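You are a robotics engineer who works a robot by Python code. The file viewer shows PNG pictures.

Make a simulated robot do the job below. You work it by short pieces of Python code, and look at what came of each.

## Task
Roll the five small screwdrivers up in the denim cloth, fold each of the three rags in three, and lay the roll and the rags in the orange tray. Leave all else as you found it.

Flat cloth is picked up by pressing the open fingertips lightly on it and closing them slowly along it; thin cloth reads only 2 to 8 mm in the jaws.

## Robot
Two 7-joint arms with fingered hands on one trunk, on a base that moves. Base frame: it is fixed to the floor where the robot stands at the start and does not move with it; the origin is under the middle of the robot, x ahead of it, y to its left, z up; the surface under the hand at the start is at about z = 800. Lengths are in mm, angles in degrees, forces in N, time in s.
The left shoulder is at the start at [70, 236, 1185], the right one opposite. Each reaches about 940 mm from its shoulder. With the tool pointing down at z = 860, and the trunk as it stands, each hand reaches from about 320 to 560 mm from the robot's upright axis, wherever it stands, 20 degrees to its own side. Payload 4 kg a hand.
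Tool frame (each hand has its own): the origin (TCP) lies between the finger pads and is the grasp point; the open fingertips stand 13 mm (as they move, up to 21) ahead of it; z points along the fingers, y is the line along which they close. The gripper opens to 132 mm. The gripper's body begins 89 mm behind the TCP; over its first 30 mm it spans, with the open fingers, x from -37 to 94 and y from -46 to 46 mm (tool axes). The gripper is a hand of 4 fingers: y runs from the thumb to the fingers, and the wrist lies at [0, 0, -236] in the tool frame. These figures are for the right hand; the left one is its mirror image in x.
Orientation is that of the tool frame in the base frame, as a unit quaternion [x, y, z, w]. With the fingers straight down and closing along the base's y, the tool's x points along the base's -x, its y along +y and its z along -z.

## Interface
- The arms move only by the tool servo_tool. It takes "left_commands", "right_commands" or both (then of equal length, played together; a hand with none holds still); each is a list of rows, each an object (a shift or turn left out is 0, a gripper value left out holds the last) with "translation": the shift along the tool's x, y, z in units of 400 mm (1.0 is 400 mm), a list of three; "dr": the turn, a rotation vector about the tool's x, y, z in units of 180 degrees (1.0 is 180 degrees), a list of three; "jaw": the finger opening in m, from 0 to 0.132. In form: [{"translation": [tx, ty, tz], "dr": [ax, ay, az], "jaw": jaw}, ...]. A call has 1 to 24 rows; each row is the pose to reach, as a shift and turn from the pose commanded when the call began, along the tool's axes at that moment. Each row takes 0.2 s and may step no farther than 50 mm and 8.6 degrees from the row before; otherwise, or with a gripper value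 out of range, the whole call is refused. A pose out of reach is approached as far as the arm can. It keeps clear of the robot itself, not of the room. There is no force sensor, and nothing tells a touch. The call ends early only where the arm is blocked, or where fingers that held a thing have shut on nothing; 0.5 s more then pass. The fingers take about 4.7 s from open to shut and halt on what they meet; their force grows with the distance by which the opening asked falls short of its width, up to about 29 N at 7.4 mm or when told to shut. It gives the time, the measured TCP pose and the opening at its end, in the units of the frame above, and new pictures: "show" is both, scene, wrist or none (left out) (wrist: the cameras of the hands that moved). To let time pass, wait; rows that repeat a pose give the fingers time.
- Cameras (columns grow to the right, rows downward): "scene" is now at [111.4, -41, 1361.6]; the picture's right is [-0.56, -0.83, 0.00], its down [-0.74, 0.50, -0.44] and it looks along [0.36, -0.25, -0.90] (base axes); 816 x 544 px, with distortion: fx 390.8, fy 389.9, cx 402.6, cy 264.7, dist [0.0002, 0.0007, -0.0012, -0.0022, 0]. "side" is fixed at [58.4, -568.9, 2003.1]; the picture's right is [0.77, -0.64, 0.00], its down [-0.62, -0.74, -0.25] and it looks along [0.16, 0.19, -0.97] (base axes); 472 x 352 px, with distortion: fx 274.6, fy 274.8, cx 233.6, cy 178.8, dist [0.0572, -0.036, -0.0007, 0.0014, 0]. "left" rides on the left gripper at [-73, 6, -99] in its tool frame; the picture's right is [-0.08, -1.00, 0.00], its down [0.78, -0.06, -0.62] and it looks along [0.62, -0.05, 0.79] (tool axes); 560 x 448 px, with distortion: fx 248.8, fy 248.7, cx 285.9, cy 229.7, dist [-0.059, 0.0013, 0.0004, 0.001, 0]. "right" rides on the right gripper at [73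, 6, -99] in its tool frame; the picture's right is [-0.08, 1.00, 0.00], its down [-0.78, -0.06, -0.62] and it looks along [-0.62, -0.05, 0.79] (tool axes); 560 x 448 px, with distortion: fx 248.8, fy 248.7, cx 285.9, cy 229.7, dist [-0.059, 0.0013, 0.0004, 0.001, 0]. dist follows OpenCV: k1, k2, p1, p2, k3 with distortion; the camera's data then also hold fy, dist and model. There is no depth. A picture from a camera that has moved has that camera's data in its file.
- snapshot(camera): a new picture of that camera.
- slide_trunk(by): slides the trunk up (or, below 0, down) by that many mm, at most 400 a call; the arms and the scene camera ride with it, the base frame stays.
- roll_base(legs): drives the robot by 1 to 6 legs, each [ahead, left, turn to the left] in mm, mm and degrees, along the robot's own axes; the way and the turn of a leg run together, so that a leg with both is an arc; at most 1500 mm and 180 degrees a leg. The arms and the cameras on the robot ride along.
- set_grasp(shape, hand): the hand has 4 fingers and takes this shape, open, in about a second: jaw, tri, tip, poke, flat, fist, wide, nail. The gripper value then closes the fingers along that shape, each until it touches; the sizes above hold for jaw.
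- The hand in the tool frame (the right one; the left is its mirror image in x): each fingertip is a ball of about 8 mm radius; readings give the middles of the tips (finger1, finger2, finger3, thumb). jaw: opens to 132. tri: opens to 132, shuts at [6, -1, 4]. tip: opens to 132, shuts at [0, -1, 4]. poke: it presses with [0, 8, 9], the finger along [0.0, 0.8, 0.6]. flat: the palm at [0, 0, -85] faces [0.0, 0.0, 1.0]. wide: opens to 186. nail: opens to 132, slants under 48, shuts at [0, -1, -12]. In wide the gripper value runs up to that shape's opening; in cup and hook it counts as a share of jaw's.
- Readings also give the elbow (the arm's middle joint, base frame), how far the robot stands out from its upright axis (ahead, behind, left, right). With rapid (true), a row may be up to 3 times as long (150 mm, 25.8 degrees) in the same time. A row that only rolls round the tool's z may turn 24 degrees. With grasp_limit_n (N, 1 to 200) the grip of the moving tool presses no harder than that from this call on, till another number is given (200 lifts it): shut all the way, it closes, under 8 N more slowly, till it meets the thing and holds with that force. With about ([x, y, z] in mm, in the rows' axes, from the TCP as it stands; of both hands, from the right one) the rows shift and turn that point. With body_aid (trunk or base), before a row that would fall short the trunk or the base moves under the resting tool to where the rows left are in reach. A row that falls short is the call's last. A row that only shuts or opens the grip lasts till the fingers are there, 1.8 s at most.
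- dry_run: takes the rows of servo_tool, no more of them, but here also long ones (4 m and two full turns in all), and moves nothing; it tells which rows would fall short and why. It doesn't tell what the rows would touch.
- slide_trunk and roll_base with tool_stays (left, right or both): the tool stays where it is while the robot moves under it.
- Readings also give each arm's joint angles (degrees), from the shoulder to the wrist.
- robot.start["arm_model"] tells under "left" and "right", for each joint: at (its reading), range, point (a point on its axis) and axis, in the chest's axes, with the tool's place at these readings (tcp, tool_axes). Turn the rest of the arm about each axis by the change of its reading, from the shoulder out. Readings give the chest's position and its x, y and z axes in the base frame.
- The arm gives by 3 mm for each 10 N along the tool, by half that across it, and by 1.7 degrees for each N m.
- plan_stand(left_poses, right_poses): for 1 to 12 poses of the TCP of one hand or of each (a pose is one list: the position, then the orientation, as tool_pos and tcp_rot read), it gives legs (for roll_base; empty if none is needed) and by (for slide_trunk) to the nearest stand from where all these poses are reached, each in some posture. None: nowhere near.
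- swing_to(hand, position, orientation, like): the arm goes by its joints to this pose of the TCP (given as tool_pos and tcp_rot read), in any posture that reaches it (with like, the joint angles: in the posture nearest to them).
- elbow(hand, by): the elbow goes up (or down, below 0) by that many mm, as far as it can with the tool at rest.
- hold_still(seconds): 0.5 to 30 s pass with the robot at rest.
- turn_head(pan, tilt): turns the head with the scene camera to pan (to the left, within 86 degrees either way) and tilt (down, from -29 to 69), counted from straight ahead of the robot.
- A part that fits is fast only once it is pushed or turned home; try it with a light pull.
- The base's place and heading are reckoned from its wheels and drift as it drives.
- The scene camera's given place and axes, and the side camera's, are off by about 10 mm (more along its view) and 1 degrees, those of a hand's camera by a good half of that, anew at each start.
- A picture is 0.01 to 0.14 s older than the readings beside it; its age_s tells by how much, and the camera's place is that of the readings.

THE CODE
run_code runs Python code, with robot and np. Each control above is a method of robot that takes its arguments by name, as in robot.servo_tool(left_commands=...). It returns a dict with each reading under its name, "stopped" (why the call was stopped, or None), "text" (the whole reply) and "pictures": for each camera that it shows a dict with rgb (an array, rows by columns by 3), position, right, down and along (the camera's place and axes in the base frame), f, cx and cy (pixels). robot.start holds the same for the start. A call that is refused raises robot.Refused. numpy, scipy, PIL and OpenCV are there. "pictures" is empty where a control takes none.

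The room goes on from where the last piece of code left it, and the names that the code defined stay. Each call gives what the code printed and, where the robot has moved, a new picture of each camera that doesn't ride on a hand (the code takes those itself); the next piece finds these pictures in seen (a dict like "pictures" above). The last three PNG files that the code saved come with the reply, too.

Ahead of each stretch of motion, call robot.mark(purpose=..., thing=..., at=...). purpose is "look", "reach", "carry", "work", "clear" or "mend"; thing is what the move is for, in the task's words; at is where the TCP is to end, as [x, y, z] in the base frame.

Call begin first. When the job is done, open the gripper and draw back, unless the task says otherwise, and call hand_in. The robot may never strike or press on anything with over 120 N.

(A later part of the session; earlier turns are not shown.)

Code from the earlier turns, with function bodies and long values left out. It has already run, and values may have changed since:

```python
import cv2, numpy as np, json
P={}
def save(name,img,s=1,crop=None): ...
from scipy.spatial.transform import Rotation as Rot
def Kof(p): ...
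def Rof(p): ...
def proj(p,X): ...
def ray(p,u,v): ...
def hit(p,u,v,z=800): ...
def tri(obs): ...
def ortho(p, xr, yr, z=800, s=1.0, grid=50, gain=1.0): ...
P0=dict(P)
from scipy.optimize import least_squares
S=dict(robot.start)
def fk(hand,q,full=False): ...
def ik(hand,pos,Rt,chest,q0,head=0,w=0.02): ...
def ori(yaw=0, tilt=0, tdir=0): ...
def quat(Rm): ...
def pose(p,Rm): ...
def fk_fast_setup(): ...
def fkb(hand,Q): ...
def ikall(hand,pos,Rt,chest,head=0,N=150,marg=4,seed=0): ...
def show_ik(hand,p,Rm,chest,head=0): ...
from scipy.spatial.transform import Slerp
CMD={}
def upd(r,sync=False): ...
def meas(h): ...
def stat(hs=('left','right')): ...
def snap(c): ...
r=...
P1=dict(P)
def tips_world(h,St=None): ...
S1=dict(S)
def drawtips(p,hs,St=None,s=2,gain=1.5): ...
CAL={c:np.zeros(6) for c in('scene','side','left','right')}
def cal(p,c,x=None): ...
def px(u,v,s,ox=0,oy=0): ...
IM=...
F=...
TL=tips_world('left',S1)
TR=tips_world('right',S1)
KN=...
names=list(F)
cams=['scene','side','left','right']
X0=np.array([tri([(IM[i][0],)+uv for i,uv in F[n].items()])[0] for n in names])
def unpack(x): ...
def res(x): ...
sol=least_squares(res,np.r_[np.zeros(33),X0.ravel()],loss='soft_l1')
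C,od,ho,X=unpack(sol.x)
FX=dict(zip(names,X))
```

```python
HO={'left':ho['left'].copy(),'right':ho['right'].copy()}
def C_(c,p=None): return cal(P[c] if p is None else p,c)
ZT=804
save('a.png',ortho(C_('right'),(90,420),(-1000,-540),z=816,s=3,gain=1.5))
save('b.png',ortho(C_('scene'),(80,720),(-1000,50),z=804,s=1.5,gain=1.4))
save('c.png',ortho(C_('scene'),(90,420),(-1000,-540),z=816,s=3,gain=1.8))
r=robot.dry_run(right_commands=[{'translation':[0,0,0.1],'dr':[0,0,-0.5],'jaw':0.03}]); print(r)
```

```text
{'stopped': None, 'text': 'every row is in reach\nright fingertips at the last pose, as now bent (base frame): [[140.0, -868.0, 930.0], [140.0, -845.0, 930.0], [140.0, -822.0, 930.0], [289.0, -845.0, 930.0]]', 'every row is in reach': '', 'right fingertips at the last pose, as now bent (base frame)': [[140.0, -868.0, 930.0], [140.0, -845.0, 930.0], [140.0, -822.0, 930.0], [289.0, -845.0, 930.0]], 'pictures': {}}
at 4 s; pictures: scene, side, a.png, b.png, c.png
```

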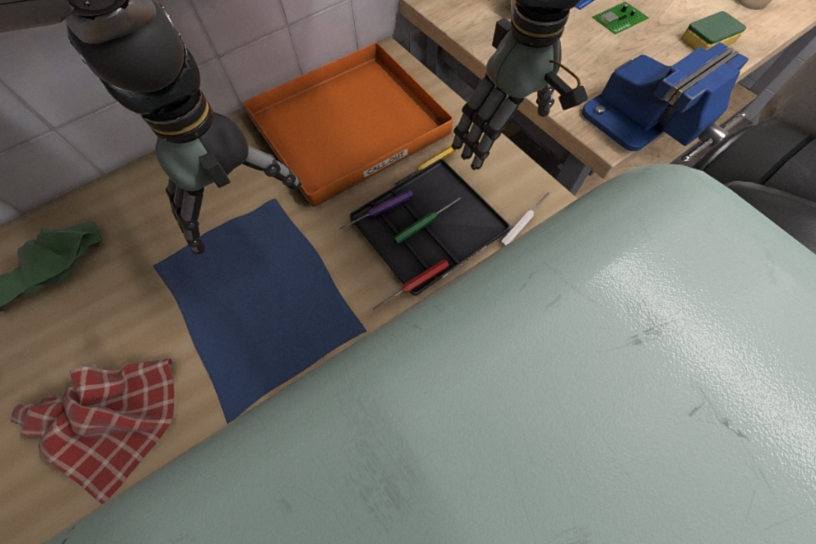

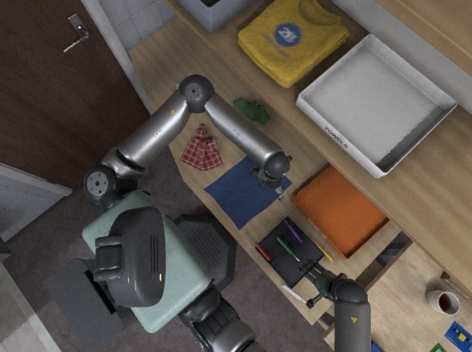

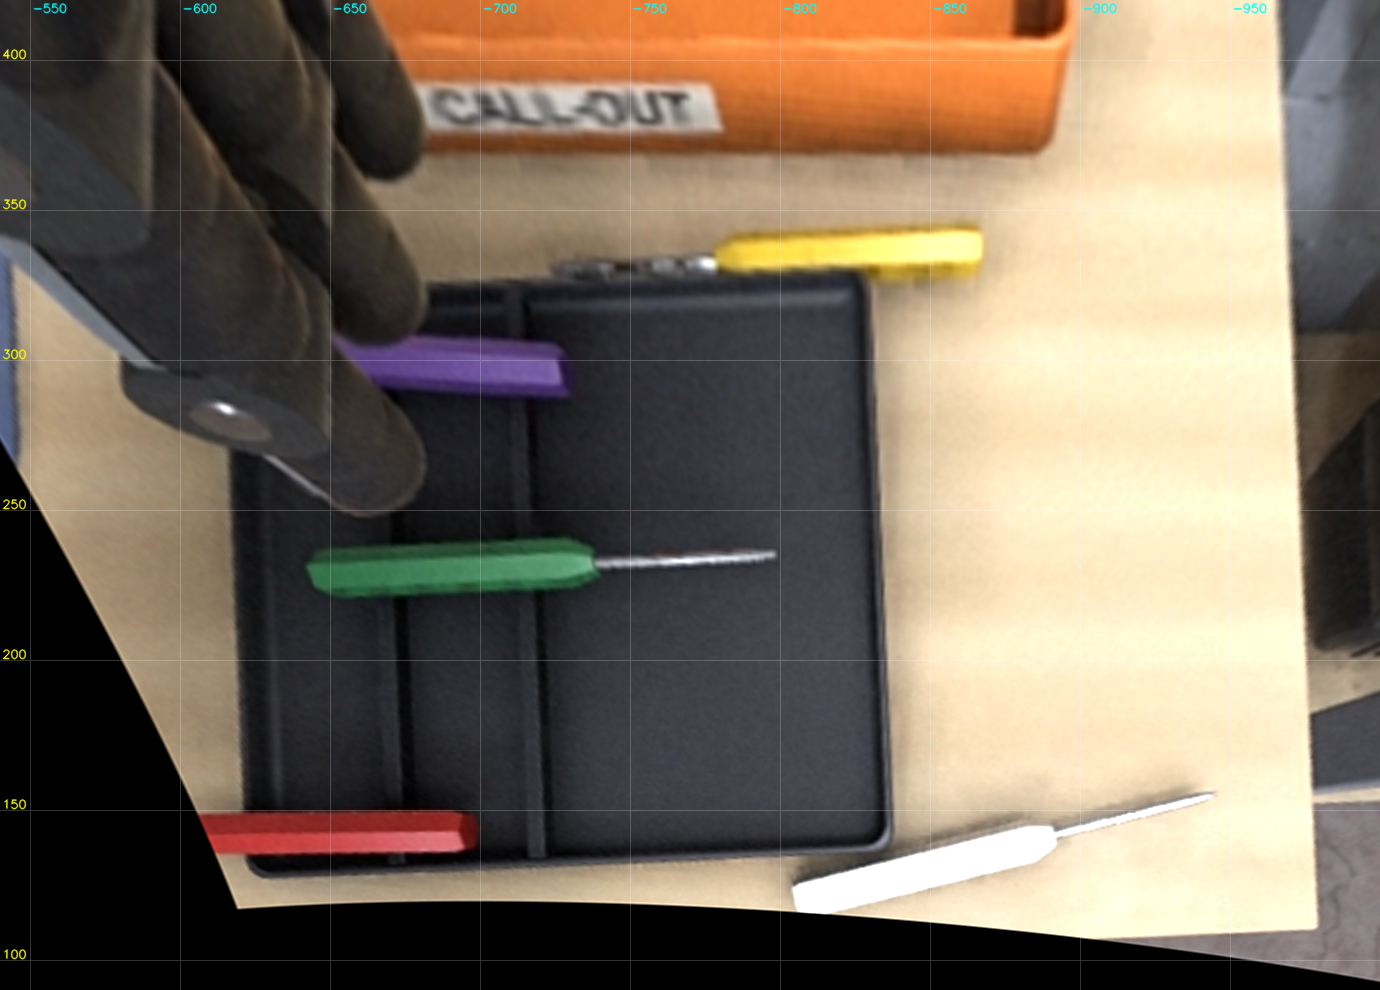

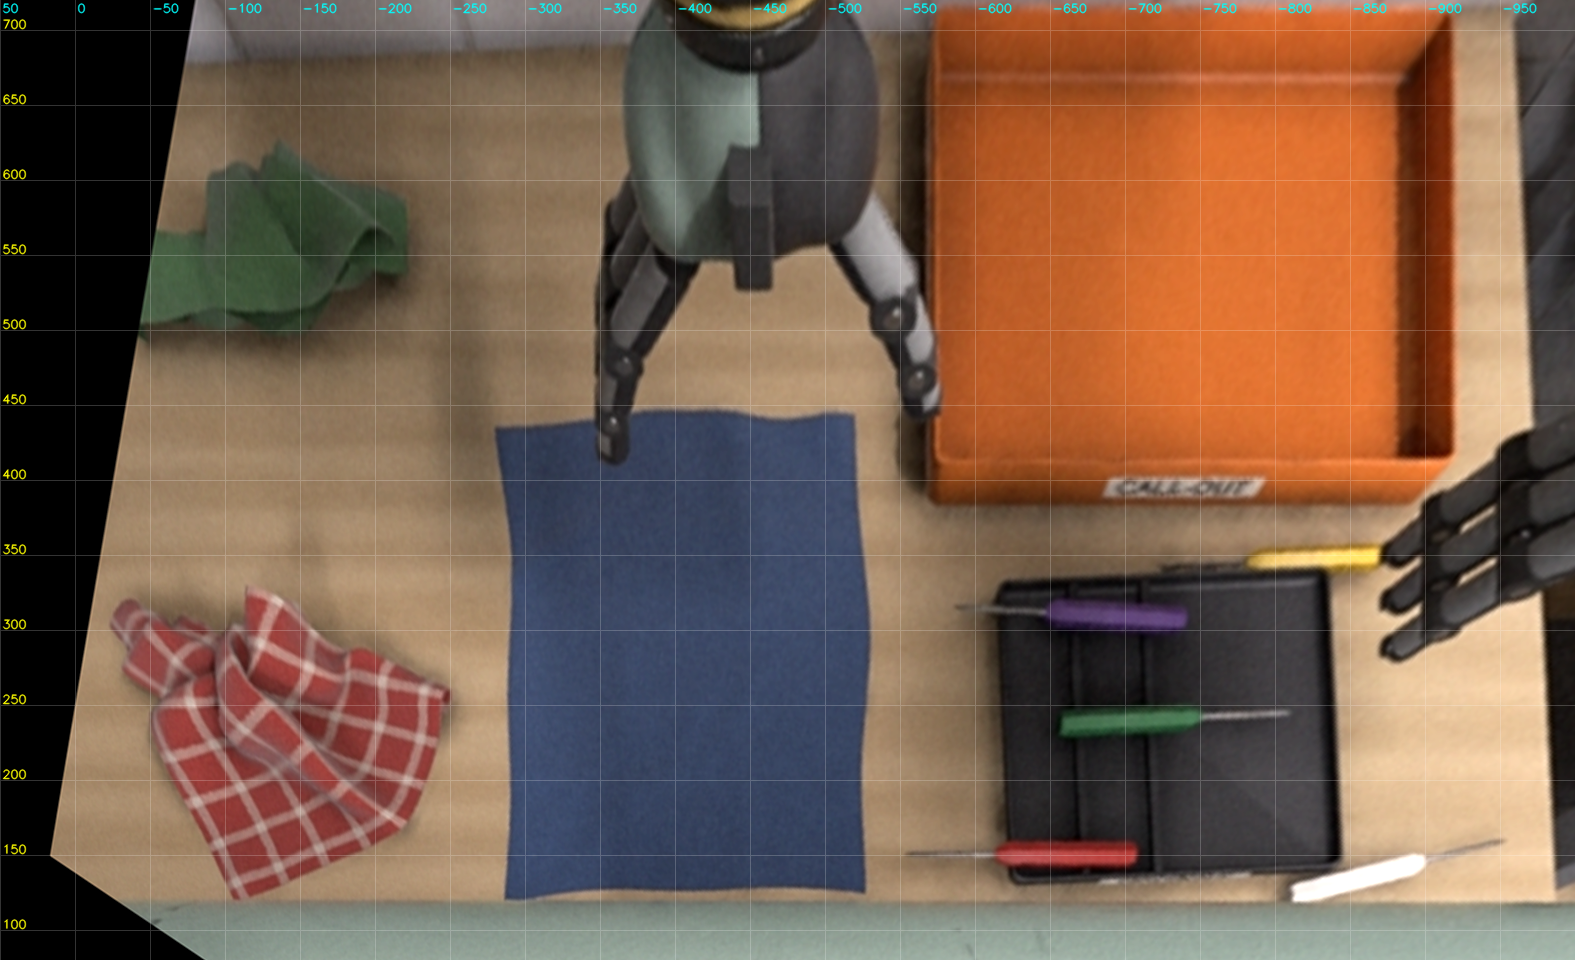

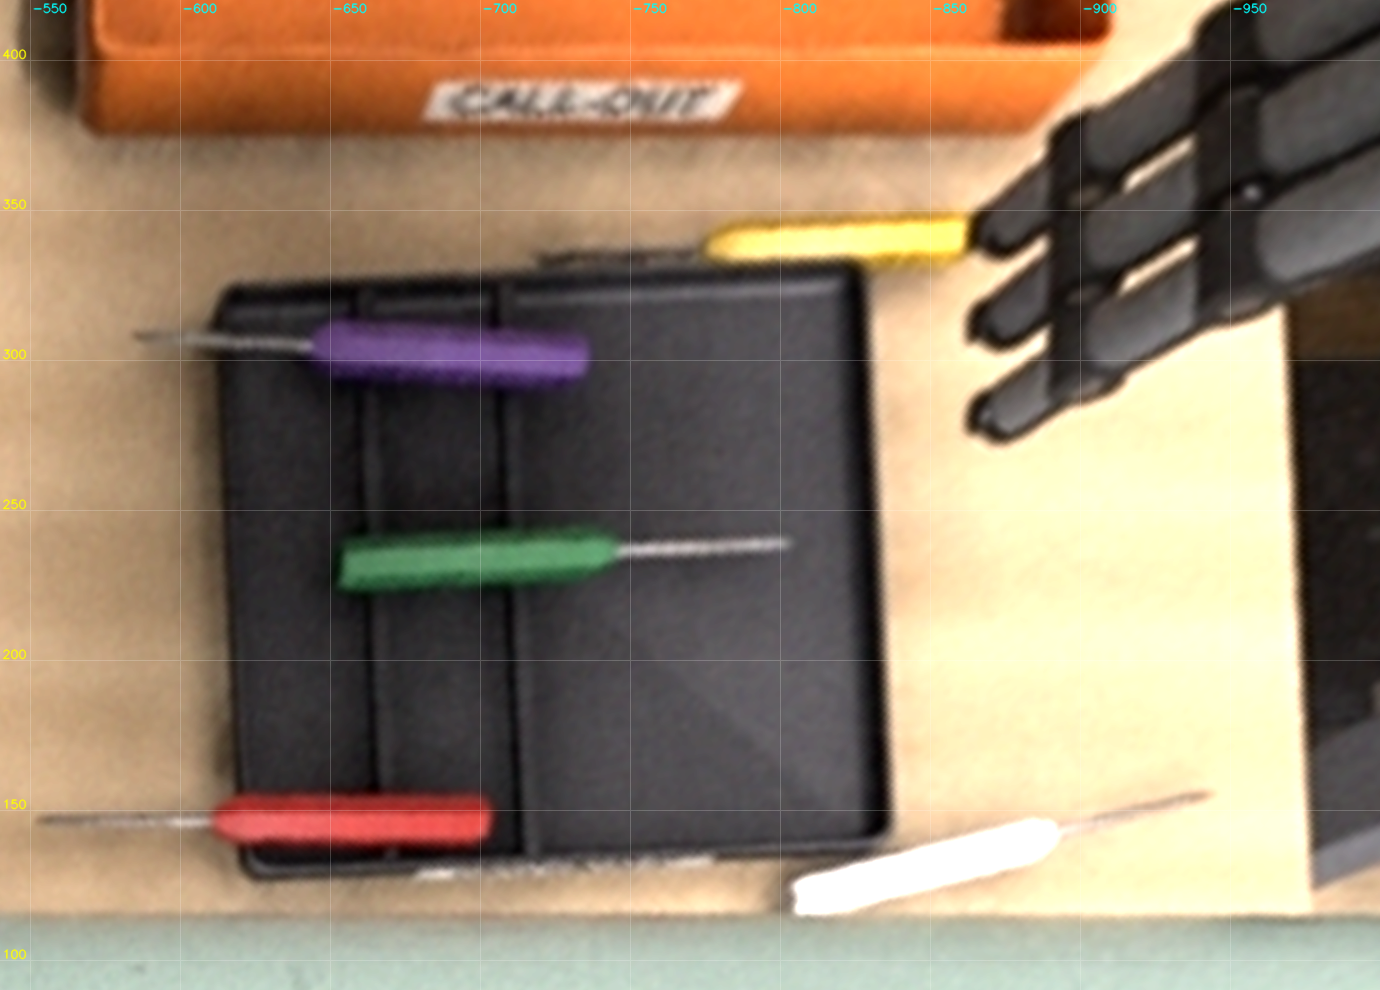

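```python
JAW={'left':0.132,'right':0.132}
def K(p=None,R=None,j=None,v=45,n=0): return dict(p=p,R=R,j=j,v=v,n=n)
def plan(left=None,right=None,sm=1.5,da=7.8,start=None):
    keys={h:k for h,k in(('left',left),('right',right)) if k}
    nk=max(len(k) for k in keys.values()); st={}
    for h,k in keys.items():
        s0=start[h] if start else (CMD[h][0],CMD[h][1],JAW[h]*1000)
        L=[s0]
        for i in range(nk):
            d=k[i] if i<len(k) else K()
            L.append((np.array(d['p'],float) if d['p'] is not None else L[-1][0], d['R'] if d['R'] is not None else L[-1][1], d['j'] if d['j'] is not None else L[-1][2]))
        st[h]=L
    T=[0]
    for i in range(nk):
        c=1e-3
        for h,k in keys.items():
            a,b=st[h][i],st[h][i+1]; d=k[i] if i<len(k) else K()
            c=max(c,np.linalg.norm(b[0]-a[0])/d['v'],np.degrees(Rot.from_matrix(b[1]@a[1].T).magnitude())/da,d['n'])
        T.append(T[-1]+c)
    T=np.array(T); n=max(1,int(np.ceil(T[-1]+sm-0.05))); out={}
    for h,L in st.items():
        Pp=np.array([l[0] for l in L]); sl=Slerp(T,Rot.from_matrix([l[1] for l in L])); J=np.array([l[2] for l in L],float); rows=[]
        for i in range(1,n+1):
            t=(T[-1]+sm)*i/n; ts=np.clip(t-np.linspace(0,sm,9),0,T[-1])
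            p=np.array([np.interp(ts,T,Pp[:,a]).mean() for a in range(3)])
            k=min(np.searchsorted(T,min(t,T[-1])-1e-9),nk)
            rows.append((p,sl(ts).mean().as_matrix(),J[max(k,1)]))
        out[h]=rows
    return out
def torows(h,rows,c=None):
    p0,R0_=c or CMD[h]
    return [dict(translation=(R0_.T@(p-p0)/400).tolist(),dr=(Rot.from_matrix(R0_.T@Rm).as_rotvec()/np.pi).tolist(),jaw=float(np.clip(j/1000,0,0.132))) for p,Rm,j in rows]
def dry(pl,verbose=True):
    n=len(next(iter(pl.values()))); idx=np.unique(np.linspace(0,n-1,min(n,24)).round().astype(int))
    r=robot.dry_run(**{h+'_commands':torows(h,[rows[i] for i in idx]) for h,rows in pl.items()})
    ok='every row is in reach' in r['text']
    if verbose and not ok: print('DRY',n,r['text'])
    return ok
def run(pl,check=True,**kw):
    if check and not dry(pl): raise RuntimeError('not in reach')
    n=len(next(iter(pl.values()))); nc=int(np.ceil(n/24)); 
    for ch in np.array_split(np.arange(n),nc):
        r=robot.servo_tool(**{h+'_commands':torows(h,[rows[i] for i in ch]) for h,rows in pl.items()},**kw); upd(r)
        for h,rows in pl.items():
            p,Rm,j=rows[ch[-1]]; CMD[h]=(p.copy(),Rm.copy()); JAW[h]=j/1000
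        if r['stopped']:
            print('STOPPED',r['text'])
            for h in pl: CMD[h]=meas(h)
            raise RuntimeError('stopped')
    return r
def go(left=None,right=None,sm=1.5,check=True,da=7.8,**kw): return run(plan(left,right,sm,da),check,**kw)
def shape(h,s):
    r=robot.set_grasp(shape=s,hand=h); upd(r); JAW[h]=min(0.132,S[h+'_opening']/1000); return r
def mark(purpose,thing,at): robot.mark(purpose=purpose,thing=thing,at=[float(round(v,1)) for v in at])
def yaw_of(F_,E_):
    d=np.array(F_)[:2]-np.array(E_)[:2]
    if d[1]<0: d=-d
    return np.degrees(np.arctan2(d[1],d[0]))
for s_ in 'wygpr': print(s_,yaw_of(FX[s_+'T'],FX[s_+'E']))
w=FX['wE']*0.4+FX['wF']*0.6-HO['right']; print(w)
yw=yaw_of(FX['wT'],FX['wE'])
pl=plan(right=[K([w[0],w[1],865],ori(yw),32)],left=[K([390,-215,900],ori(90),60)])
print(len(pl['right']),dry(pl))
if dry(pl):
    mark('reach','white screwdriver',[w[0],w[1],865])
    shape('right','nail'); print(S['right_fingertips'])
    run(pl); stat(); print(S['right_fingertips'])
    snap('right'); snap('left')
    save('a.png',drawtips(C_('right'),['right'],s=2,gain=1.3)); save('b.png',P['left']['rgb'],2)
```

```text
w 104.22252258413357
y 92.0764356080341
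g 92.72267644497775
p 86.81882533834896
r 90.57699391849795
[ 133.11105555 -857.36953187  808.4596235 ]
15 True
[[23.0, 99.7, -10.7], [-0.2, 74.1, 5.9], [-23.4, 100.2, -9.1], [0.1, -76.1, 4.3]]
left pos [ 388.8 -213.5  900.9] d [-1.2  1.5  0.9] dang 0.3 open 59.7 q [ 103.   36. -116.   94.  -71.   10.  -34.] elb [ 190.  -24. 1300.]
right pos [ 131.5 -856.3  866.3] d [-1.6  1.1  1.3] dang 0.1 open 31.9 q [-14. 110. -16. 136. -54.  -6. -61.] elb [  -42. -1008.  1347.]
t 9.2 stopped None base [-167.9, -446.7, -0.2] chest [-166.3, -445.4, 1244.9]
[[22.1, 100.9, -10.1], [0.0, 23.5, -10.8], [-23.1, 101.1, -9.9], [-0.3, -26.1, -11.8]]
right [1088.1  373.7]
right [710.  480.5]
right [997.1 525.8]
right [495.2 497.4]
at 9 s; pictures: scene, side, a.png, b.png
```

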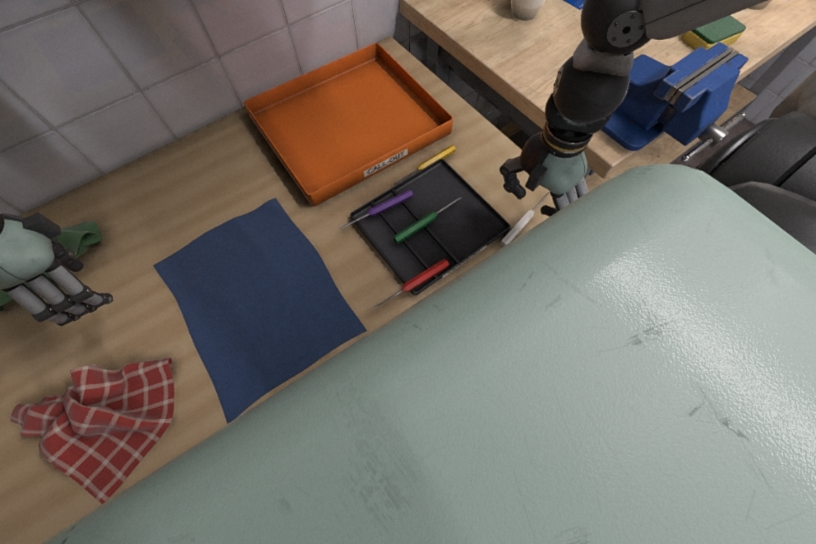

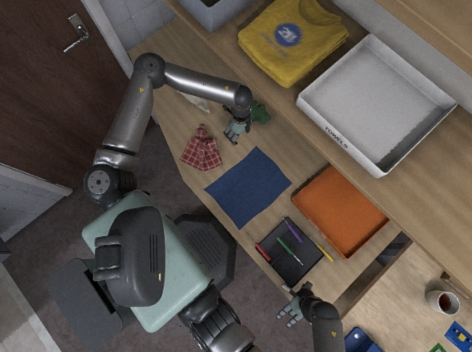

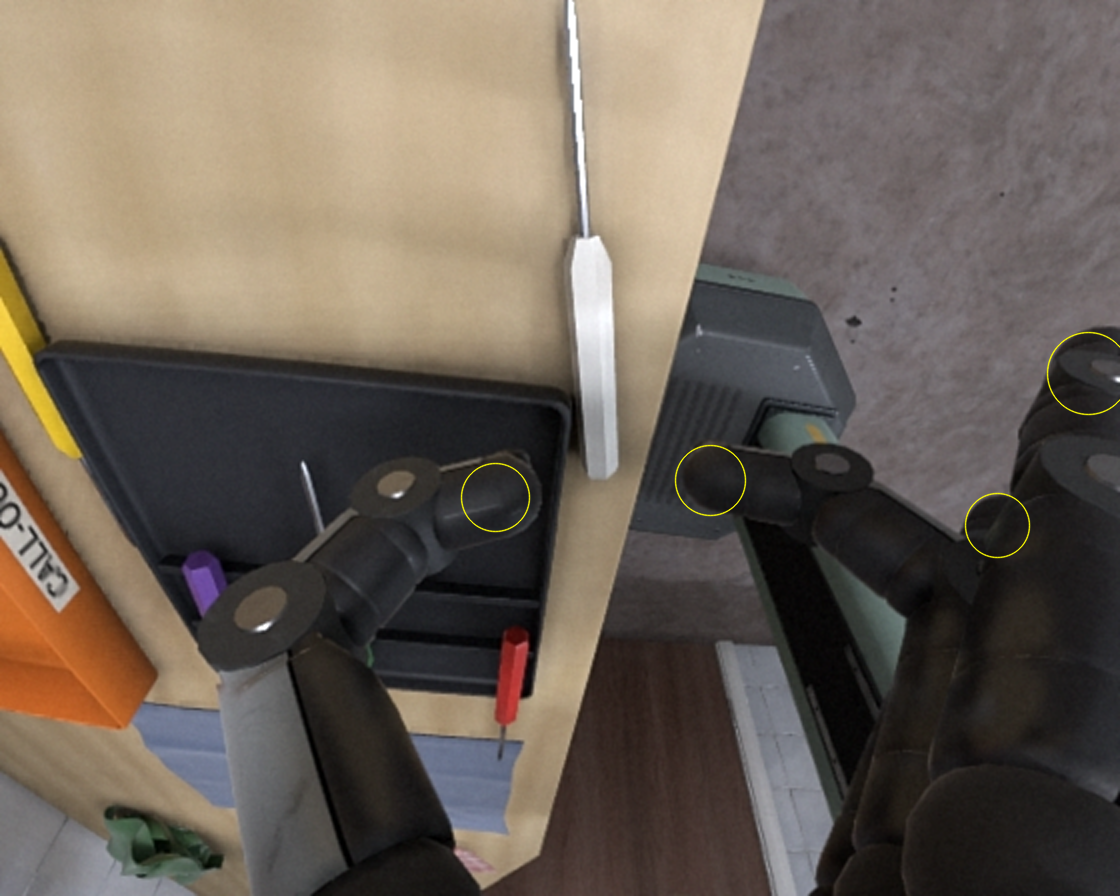

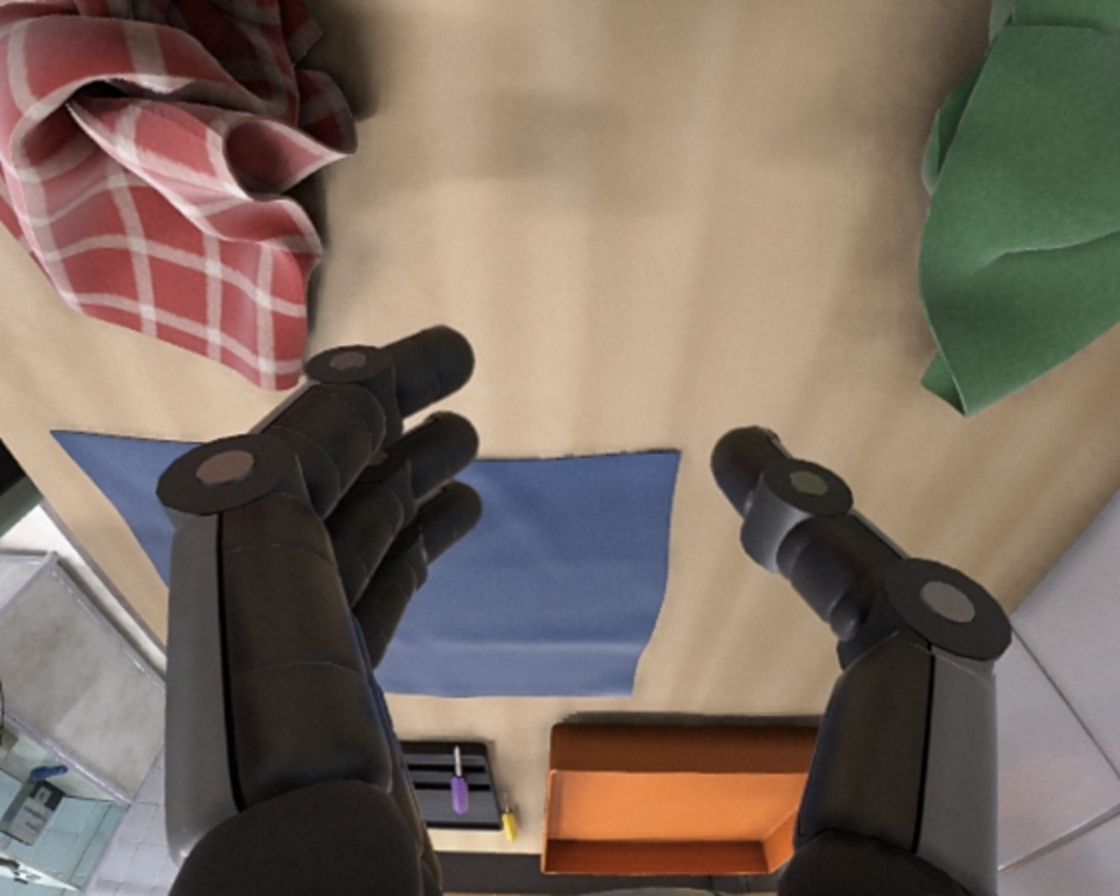

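```python
Ra=C_('right'); Rb=cal(P1['right'],'right')
wF,e=tri([(Ra,)+px(586,238,2),(Rb,)+px(472,98,2)]); print(wF,e)
wE,e=tri([(Ra,)+px(601,473,2),(Rb,)+px(678,13,2)]); print(wE,e)
print('org corner',tri([(Ra,)+px(566,392,2),(Rb,)+px(605,73,2)]), tri([(Ra,)+px(45,348,2),(Rb,)+px(632,440,2)]))
print('purple E',tri([(Ra,)+px(200,562,2),(Rb,)+px(798,387,2)]),'red E',tri([(Ra,)+px(515,636,2),(Rb,)+px(931,67,2)]),'gT',tri([(Ra,)+px(303,461,2),(Rb,)+px(684,294,2)]))
for z in (804,808,811): print(z,hit(Ra,*px(586,238,2),z).round(1),hit(Ra,*px(601,473,2),z).round(1))
print('width',np.linalg.norm(hit(Ra,*px(567,300,2),809)-hit(Ra,*px(614,300,2),809)))
print(S['left_fingertips'])
save('a.png',P['right']['rgb'],6,(160,200,470,310))
```

```text
[ 142.  -892.5  809.7] [0. 0.]
[ 119.6 -803.9  808.3] [0. 0.]
org corner (array([ 138.4, -834. ,  799.7]), array([0.4, 0.4])) (array([ 334.6, -825.8,  804.9]), array([0.2, 0.2]))
purple E (array([ 293.1, -731. ,  821.2]), array([0.2, 0.2])) red E (array([ 143.5, -701. ,  821.8]), array([0.5, 0.5])) gT (array([ 234.4, -799.2,  818.6]), array([0.1, 0.1]))
804 [ 141.6 -891.1  804. ] [ 118.7 -800.5  804. ]
808 [ 141.9 -892.1  808. ] [ 119.6 -803.7  808. ]
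811 [ 142.1 -892.8  811. ] [ 120.2 -806.2  811. ]
width 14.865643754000876
[[-23.2, 38.2, 6.2], [0.3, 38.4, 5.6], [22.6, 37.8, 5.5], [-0.7, -38.9, 4.1]]
at 9 s; pictures: a.png
```

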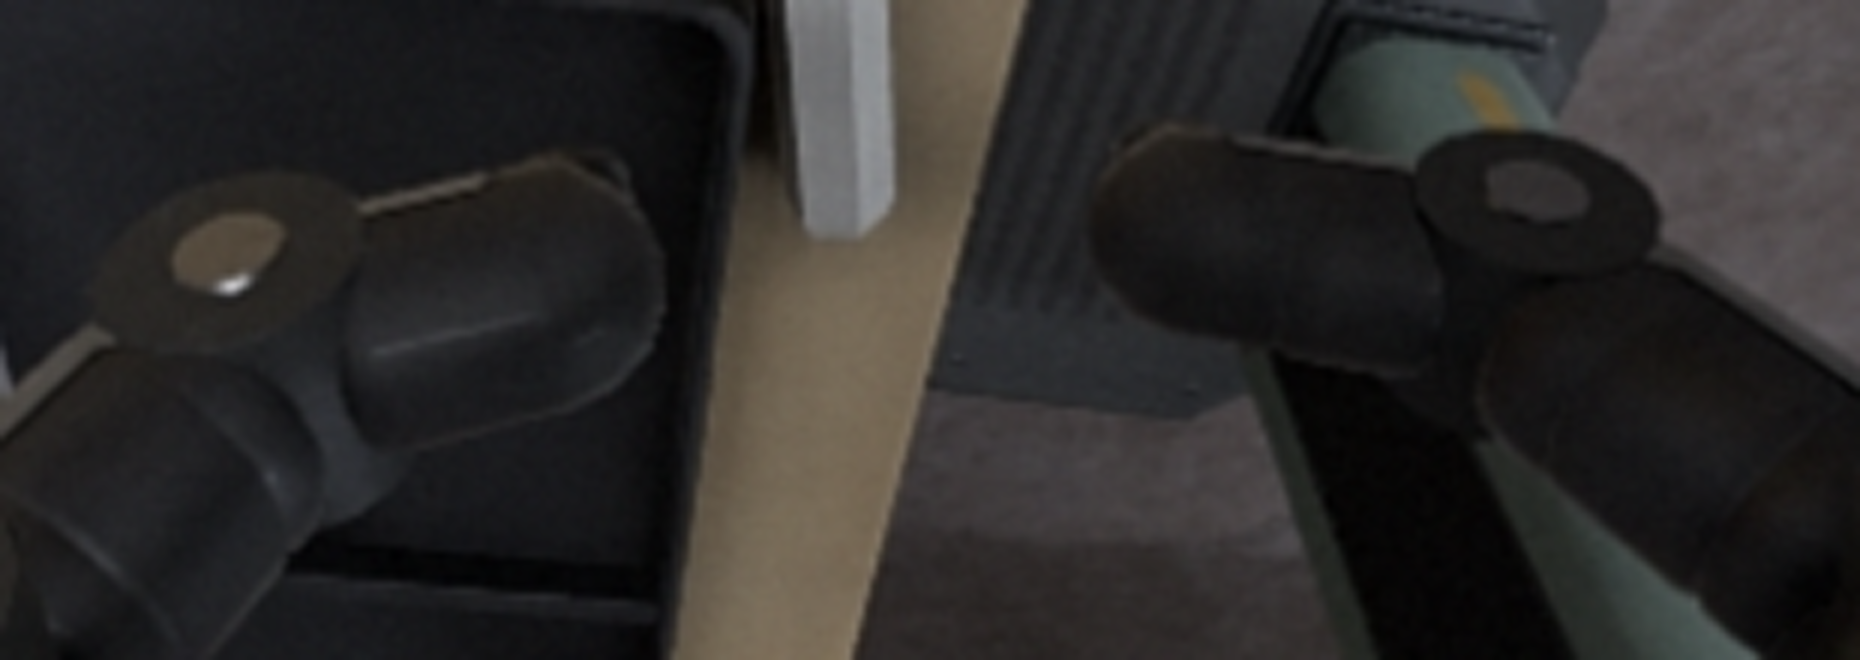

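```python
def in_tool(p,h,u,v,xpl,St=None):
    St=St or S; o=np.array(St[h+'_tool_pos']);Rm=Rot.from_quat(St[h+'_tcp_rot']).as_matrix()
    c=Rm.T@(p['position']-o); d=Rm.T@ray(p,u,v); return (c+d*(xpl-c[0])/d[0]).round(1)
print('jaw60 thumb DIP,PIP',in_tool(C_('left'),'left',*px(808,483,2),-9),in_tool(C_('left'),'left',*px(947,601,2),-10),'finger',in_tool(C_('left'),'left',*px(347,360,2),-31),in_tool(C_('left'),'left',*px(224,467,2),-32))
print('nail32 thumb',in_tool(Ra,'right',*px(396,484,2),9),in_tool(Ra,'right',*px(259,608,2),10),'finger',in_tool(Ra,'right',*px(829,463,2),8))
g=wE+0.68*(wF-wE); Rg=ori(104.2); g=g+1.3*Rg[:,1]
mark('reach','white screwdriver',[g[0],g[1],799.5])
go(right=[K([g[0]+1,g[1]-0.5,825],Rg,25,v=30),K([g[0]+1,g[1]-0.5,799.5],Rg,25,v=12)]); stat(['right'])
snap('right'); save('a.png',drawtips(C_('right'),['right'],s=2,gain=1.3)); print(S['right_fingertips'])
```

```text
jaw60 thumb DIP,PIP [ -9.  -46.2 -16.6] [-10.  -59.3 -48.2] finger [-31.   49.7 -13.6] [-32.   54.4 -47.4]
nail32 thumb [  9.  -45.9 -15.8] [ 10.  -61.1 -47.9] finger [  8.   46.5 -16.6]
right pos [ 132.1 -863.7  801.1] d [-2.5  1.3  1.6] dang 0.2 open 22.8 q [-35. 102.  -3. 128. -53. -14. -67.] elb [  -32. -1019.  1287.]
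t 10.4 stopped None base [-167.9, -446.7, -0.2] chest [-166.0, -445.4, 1245.6]
right [1101.5  376.9]
right [695.1 484.2]
right [1005.5  531.2]
right [511.3 495.8]
[[22.4, 102.6, -11.7], [-0.5, 20.2, -10.9], [-22.7, 101.9, -12.1], [0.5, -22.1, -12.1]]
at 10 s; pictures: scene, side, a.png
```

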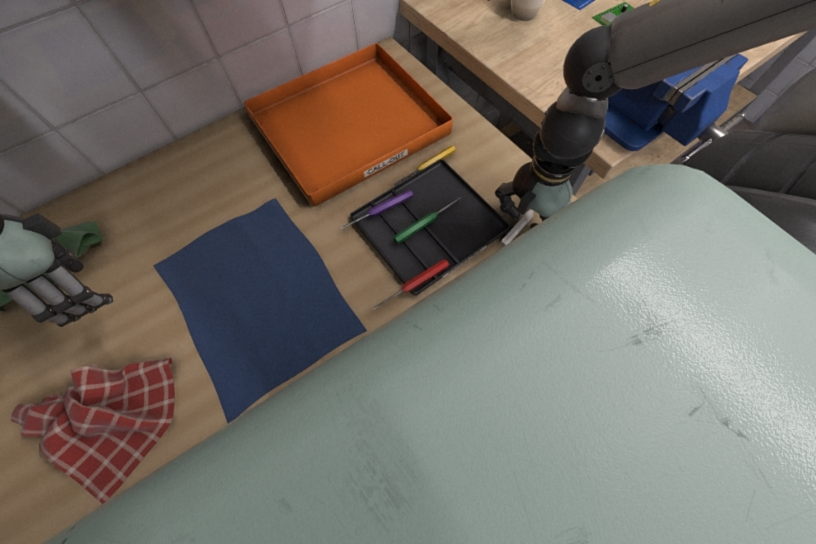

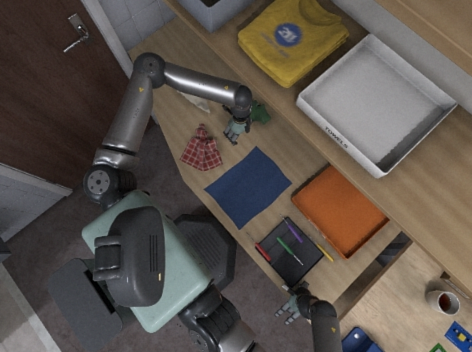

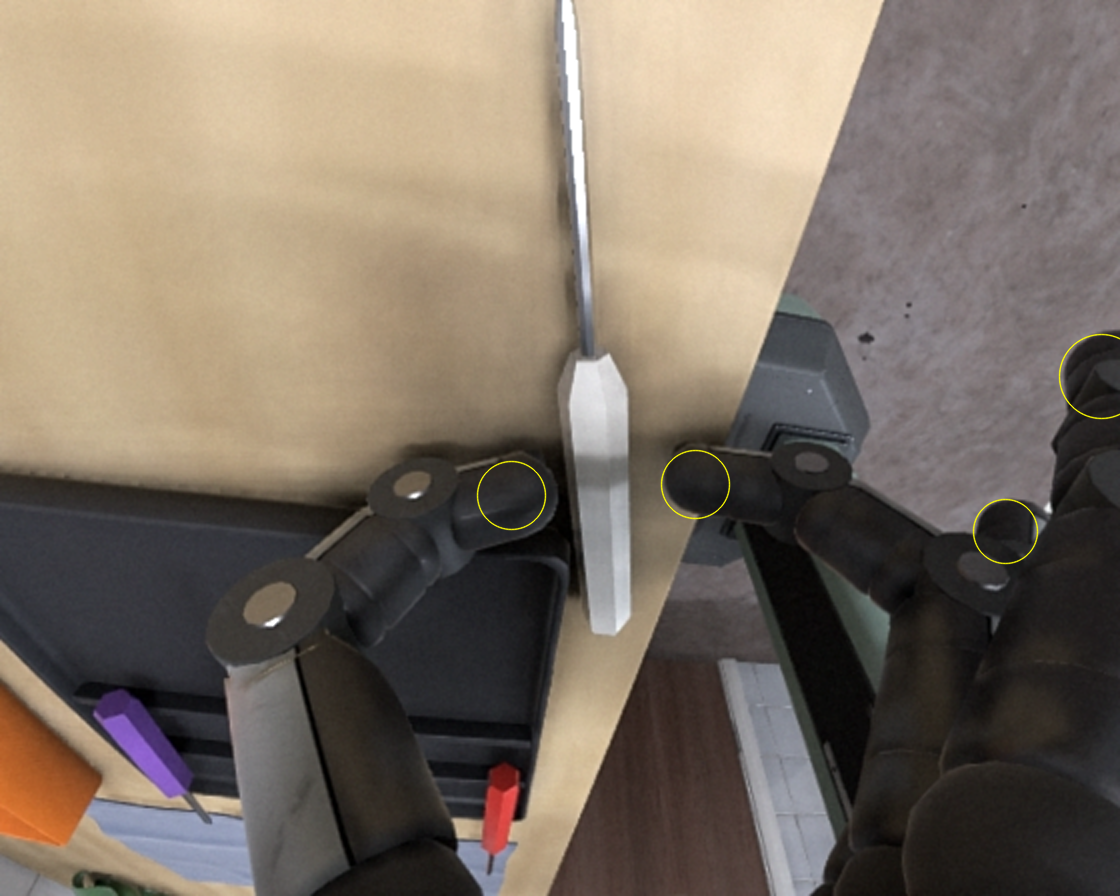

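```python
def grip(hs,j=0,n=1,**kw):
    if isinstance(hs,str): hs=[hs]
    pl={h:[(CMD[h][0],CMD[h][1],j)]*n for h in hs}
    return run(pl,check=False,**kw)
grip('right',0,grasp_limit_n=8); stat(['right']); print(S['right_fingertips'])
snap('right'); save('a.png',P['right']['rgb'],2)
c=CMD['right'][0]
# white: grasp is 62 mm from the handle's end; its end goes to y=-309
pl=plan(right=[K(c+[0,0,16],v=8),K(c+[8,10,75],v=30),K([345,-390,875],ori(90)),K([352,-371,835],v=25)])
print(len(pl['right']),dry(pl))
```

```text
right pos [ 132.4 -863.9  801.1] d [-2.2  1.1  1.6] dang 0.1 open 8.7 q [-34. 102.  -3. 128. -53. -14. -67.] elb [  -33. -1019.  1287.]
t 11.9 stopped None base [-167.9, -446.7, -0.2] chest [-166.1, -445.4, 1245.6]
[[23.3, 95.8, -7.0], [-0.3, 12.0, -10.8], [-22.9, 95.8, -7.0], [-0.6, -15.8, -12.4]]
DRY 19 right hand would fall short: row 11, 12, 13, 14, 15, 16, 17, 18, 19 (row 11: joint 1, 2 at its end (1 is at the shoulder); short by 16.0 mm and 0.0 degrees; another posture of the arm reaches the last pose; with body_aid the robot looks for a place from which the rows are in reach)
right fingertips at the last pose, as now bent (base frame): [[253.0, -393.0, 842.0], [338.0, -370.0, 846.0], [253.0, -347.0, 842.0], [365.0, -370.0, 848.0]]
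19 False
at 12 s; pictures: scene, side, a.png
```

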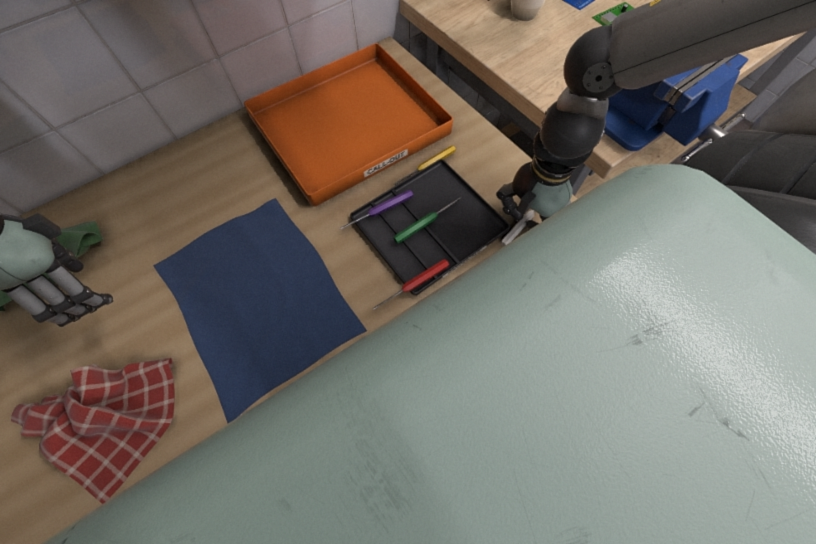

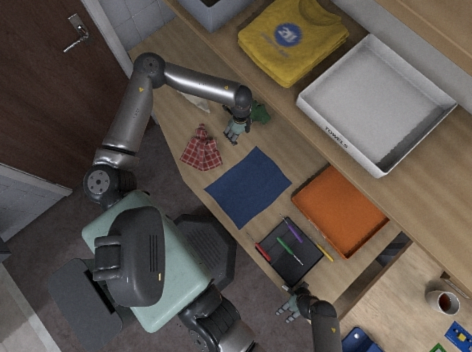

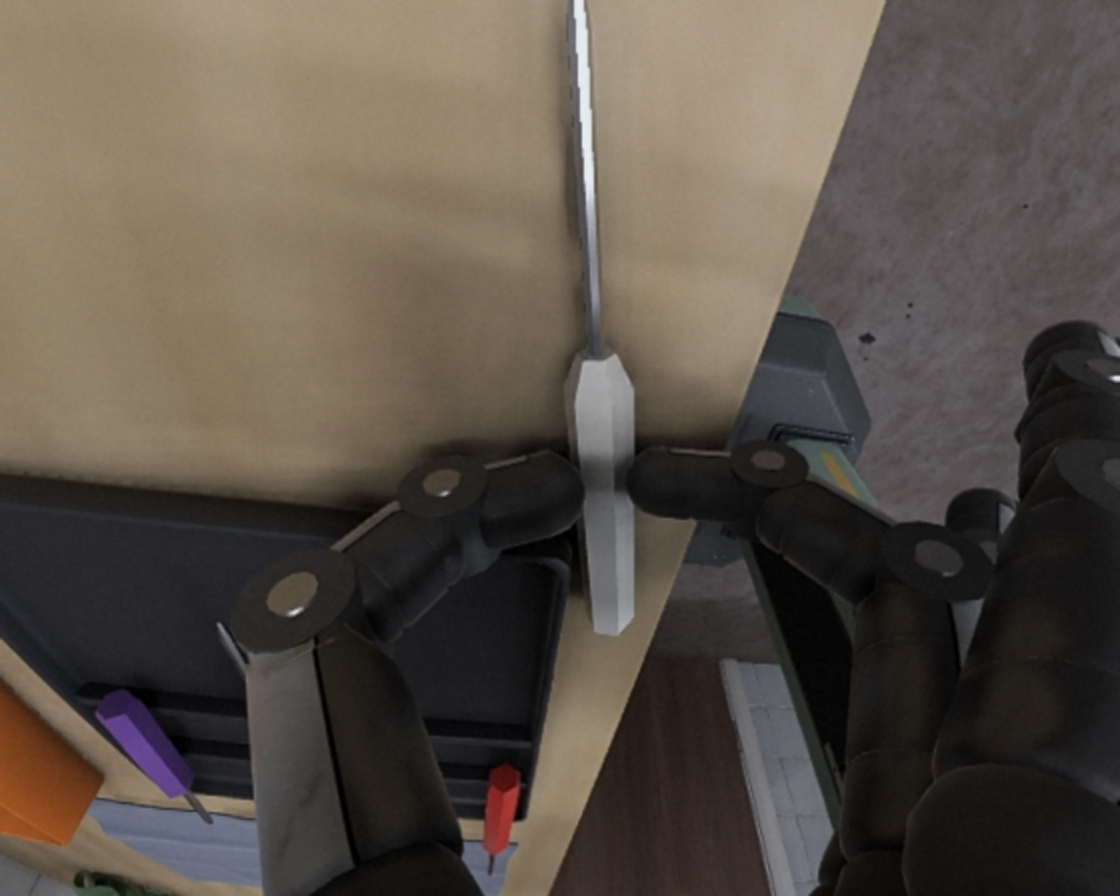

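```python
c=CMD['right'][0]
mark('carry','white screwdriver',[345,-390,900])
go(right=[K(c+[0,0,16],v=8),K(c+[25,10,95],v=35)]); stat(['right'])
snap('right'); save('a.png',P['right']['rgb'],2)
chest=np.array(S['chest position']); q0=np.array(S['right_joint angles'])
Q,PT,e=ikall('right',[345,-390,890],ori(90),chest)
o=np.argsort(PT[:,3,2])
for i in o[::max(1,len(o)//8)]: print(Q[i].round(),PT[i,3].round())
i=np.argmin(np.abs(Q-[100,0,-125,85,-58,15,-10]).sum(1)); q1=Q[i]
for t in np.linspace(0,1,11):
    X,Rm,PTs,_=fkb('right',(q0+(q1-q0)*t)[None]); print((X[0]+chest).round(),'z',Rm[0][:,2].round(2),'elb',(PTs[0,3]+chest).round(),'w',(PTs[0,4]+chest).round())
Q,PT,e=ikall('right',CMD['right'][0],CMD['right'][1],chest)
o=np.argsort(Q[:,0])
for i in o[::max(1,len(o)//14)]: print(Q[i].round(),PT[i,3].round())
```

```text
right pos [ 157.6 -853.4  896.6] d [-2.   1.6  2.1] dang 0.2 open 7.2 q [-16. 111.  -6. 134. -60.  -1. -58.] elb [  -37. -1005.  1354.]
t 13.5 stopped None base [-167.9, -446.7, -0.2] chest [-166.1, -445.2, 1245.6]
[  92.    1. -100.   78.  -80.    4.  -12.] [ 248. -651. 1251.]
[  92.    1. -101.   78.  -80.    4.  -12.] [ 248. -651. 1252.]
[  92.    0. -101.   78.  -79.    4.  -12.] [ 248. -651. 1253.]
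[  93.    0. -102.   79.  -78.    5.  -11.] [ 248. -650. 1258.]
[  95.   -0. -106.   80.  -75.    8.  -10.] [ 247. -648. 1271.]
[  99.   -1. -111.   81.  -70.   12.   -8.] [ 245. -643. 1288.]
[ 104.   -3. -119.   83.  -61.   18.   -3.] [ 238. -631. 1319.]
[ 114.   -9. -134.   87.  -42.   27.    8.] [ 217. -599. 1367.]
[ 120.  -14. -143.   88.  -30.   30.   16.] [ 200. -574. 1389.]
[ 120.  -15. -143.   88.  -29.   30.   16.] [ 200. -573. 1390.]
[ 156. -854.  900.] z [ 0.01 -0.01 -1.  ] elb [  -38. -1004.  1356.] w [ 154. -852. 1215.]
[ 166. -834.  874.] z [ 0.04  0.17 -0.99] elb [  -67. -1023.  1294.] w [ 153. -885. 1184.]
[ 186. -785.  847.] z [ 0.06  0.35 -0.94] elb [  -69. -1025.  1225.] w [ 165. -891. 1142.]
[ 211. -713.  829.] z [ 0.04  0.51 -0.86] elb [  -42. -1012.  1162.] w [ 193. -869. 1102.]
[ 234. -627.  826.] z [-0.01  0.63 -0.78] elb [   7. -984. 1116.] w [ 232. -820. 1075.]
[ 249. -541.  835.] z [-0.1   0.69 -0.72] elb [  70. -943. 1095.] w [ 274. -750. 1067.]
[ 254. -465.  848.] z [-0.21  0.67 -0.72] elb [ 136. -891. 1102.] w [ 308. -669. 1080.]
[ 254. -409.  857.] z [-0.28  0.58 -0.77] elb [ 193. -831. 1135.] w [ 328. -585. 1106.]
[ 263. -380.  861.] z [-0.28  0.42 -0.86] elb [ 233. -766. 1188.] w [ 334. -507. 1138.]
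[ 291. -375.  867.] z [-0.19  0.22 -0.96] elb [ 248. -698. 1253.] w [ 329. -441. 1170.]
[ 345. -390.  890.] z [ 0. -0. -1.] elb [ 238. -631. 1319.] w [ 321. -389. 1201.]
[-29. 143. -19. 134. -20.   4. -52.] [  57. -896. 1470.]
[-29. 143. -19. 134. -20.   4. -52.] [  57. -896. 1470.]
[-28.  94.  18. 131. -80.  -4. -62.] [  -59. -1025.  1260.]
[-28.  94.  18. 131. -80.  -4. -62.] [  -59. -1025.  1260.]
[-28.  94.  18. 131. -80.  -4. -62.] [  -59. -1025.  1260.]
[-28. 140. -18. 134. -23.   4. -53.] [  49. -907. 1464.]
[-24. 131. -14. 133. -35.   3. -55.] [  20. -945. 1438.]
[-19.  97.   6. 132. -75.  -3. -61.] [  -55. -1023.  1282.]
[-19.  98.   6. 132. -75.  -3. -61.] [  -54. -1023.  1283.]
[-19.  98.   6. 132. -75.  -3. -61.] [  -54. -1023.  1283.]
[ 97. -19. 106. 132.  75.  -3. -35.] [ 237. -594. 1282.]
[ 97. -19. 106. 132.  75.  -3. -35.] [ 237. -594. 1282.]
[108. -15. 117. 132.  62.  -1. -37.] [ 230. -616. 1341.]
[134.   7. 143. 134.  22.   4. -44.] [ 165. -737. 1466.]
[134.   7. 143. 134.  22.   4. -44.] [ 164. -738. 1467.]
at 14 s; pictures: scene, side, a.png
```

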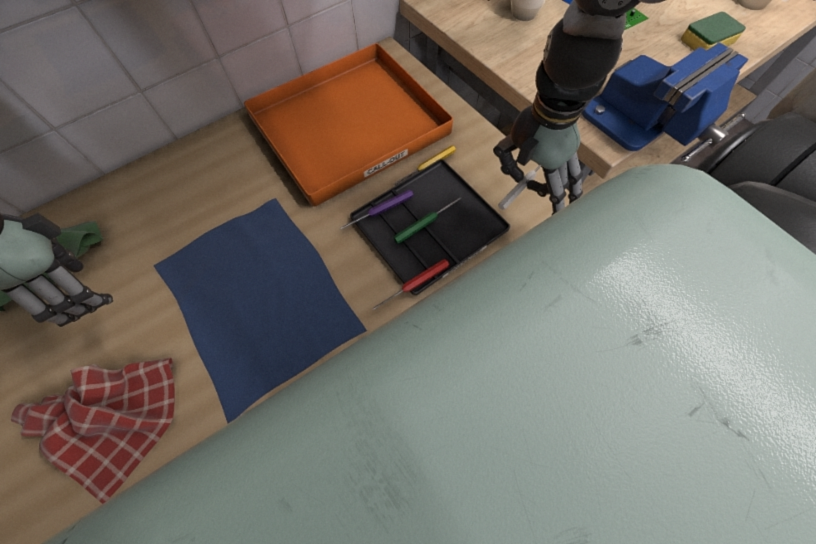

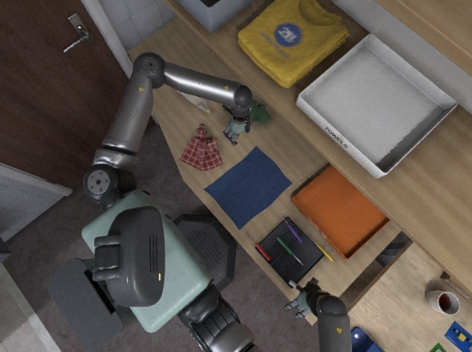

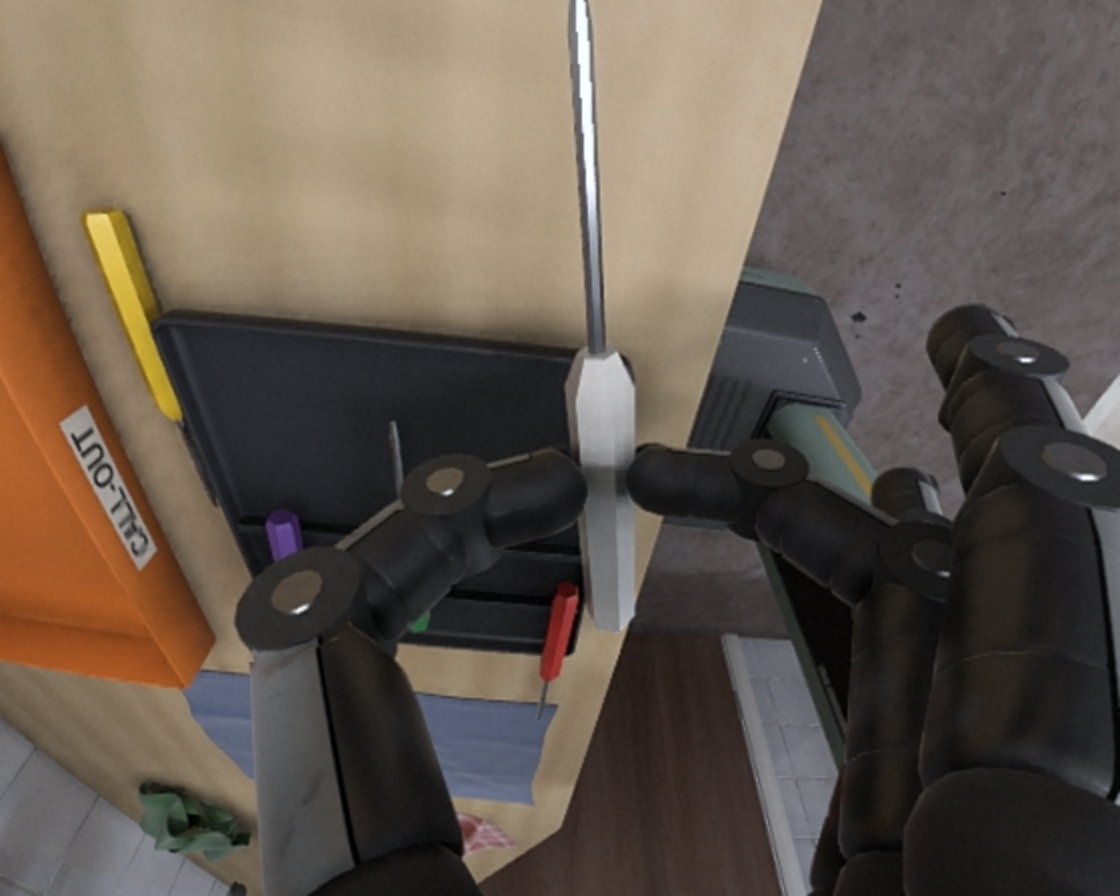

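```python
print(S['right_fingertips'])
def simswing(h,q0,q1,chest,n=11):
    for t in np.linspace(0,1,n):
        X,Rm,PTs,_=fkb(h,(q0+(q1-q0)*t)[None]); print((X[0]+chest).round(),'z',Rm[0][:,2].round(2),'elb',(PTs[0,3]+chest).round(),'w',(PTs[0,4]+chest).round())
Q,PT,e=ikall('right',[325,-385,935],ori(90),chest)
i=np.argmin(np.abs(PT[:,3,2]-1320)+1000*(Q[:,2]>0)); q1=Q[i]; print(q1.round())
go(right=[K([205,-810,955],ori(98))]); stat(['right'])
simswing('right',np.array(S['right_joint angles']),q1,chest)
```

```text
[[23.0, 80.2, 3.0], [0.2, 11.1, -9.7], [-22.9, 80.4, 2.6], [-0.5, -14.6, -11.9]]
[ 103.    0. -107.   87.  -74.   14.   -3.]
right pos [ 202.2 -808.2  956.6] d [-2.8  1.8  1.6] dang 0.2 open 7.2 q [-25. 121.  13. 134. -60.  10. -41.] elb [   7. -972. 1403.]
t 14.8 stopped None base [-167.9, -446.7, -0.2] chest [-165.9, -445.2, 1245.6]
[ 199. -808.  959.] z [ 0.01 -0.01 -1.  ] elb [   5. -972. 1404.] w [ 185. -799. 1273.]
[ 209. -830.  950.] z [ 0.07  0.13 -0.99] elb [  -46. -1006.  1353.] w [ 177. -861. 1261.]
[ 220. -818.  927.] z [ 0.11  0.3  -0.95] elb [  -70. -1024.  1284.] w [ 176. -899. 1227.]
[ 239. -771.  902.] z [ 0.12  0.46 -0.88] elb [  -62. -1024.  1212.] w [ 192. -904. 1182.]
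[ 262. -697.  887.] z [ 0.09  0.6  -0.79] elb [  -23. -1005.  1152.] w [ 226. -875. 1143.]
[ 281. -607.  888.] z [-0.    0.69 -0.72] elb [  37. -971. 1114.] w [ 271. -814. 1123.]
[ 288. -518.  899.] z [-0.12  0.7  -0.7 ] elb [ 107. -922. 1106.] w [ 313. -730. 1128.]
[ 284. -444.  911.] z [-0.22  0.63 -0.74] elb [ 173. -862. 1130.] w [ 340. -635. 1153.]
[ 279. -395.  918.] z [-0.26  0.47 -0.84] elb [ 223. -794. 1180.] w [ 344. -539. 1188.]
[ 289. -377.  921.] z [-0.19  0.25 -0.95] elb [ 246. -722. 1246.] w [ 330. -454. 1222.]
[ 325. -385.  935.] z [ 0. -0. -1.] elb [ 241. -649. 1316.] w [ 306. -384. 1247.]
at 15 s; pictures: scene, side
```

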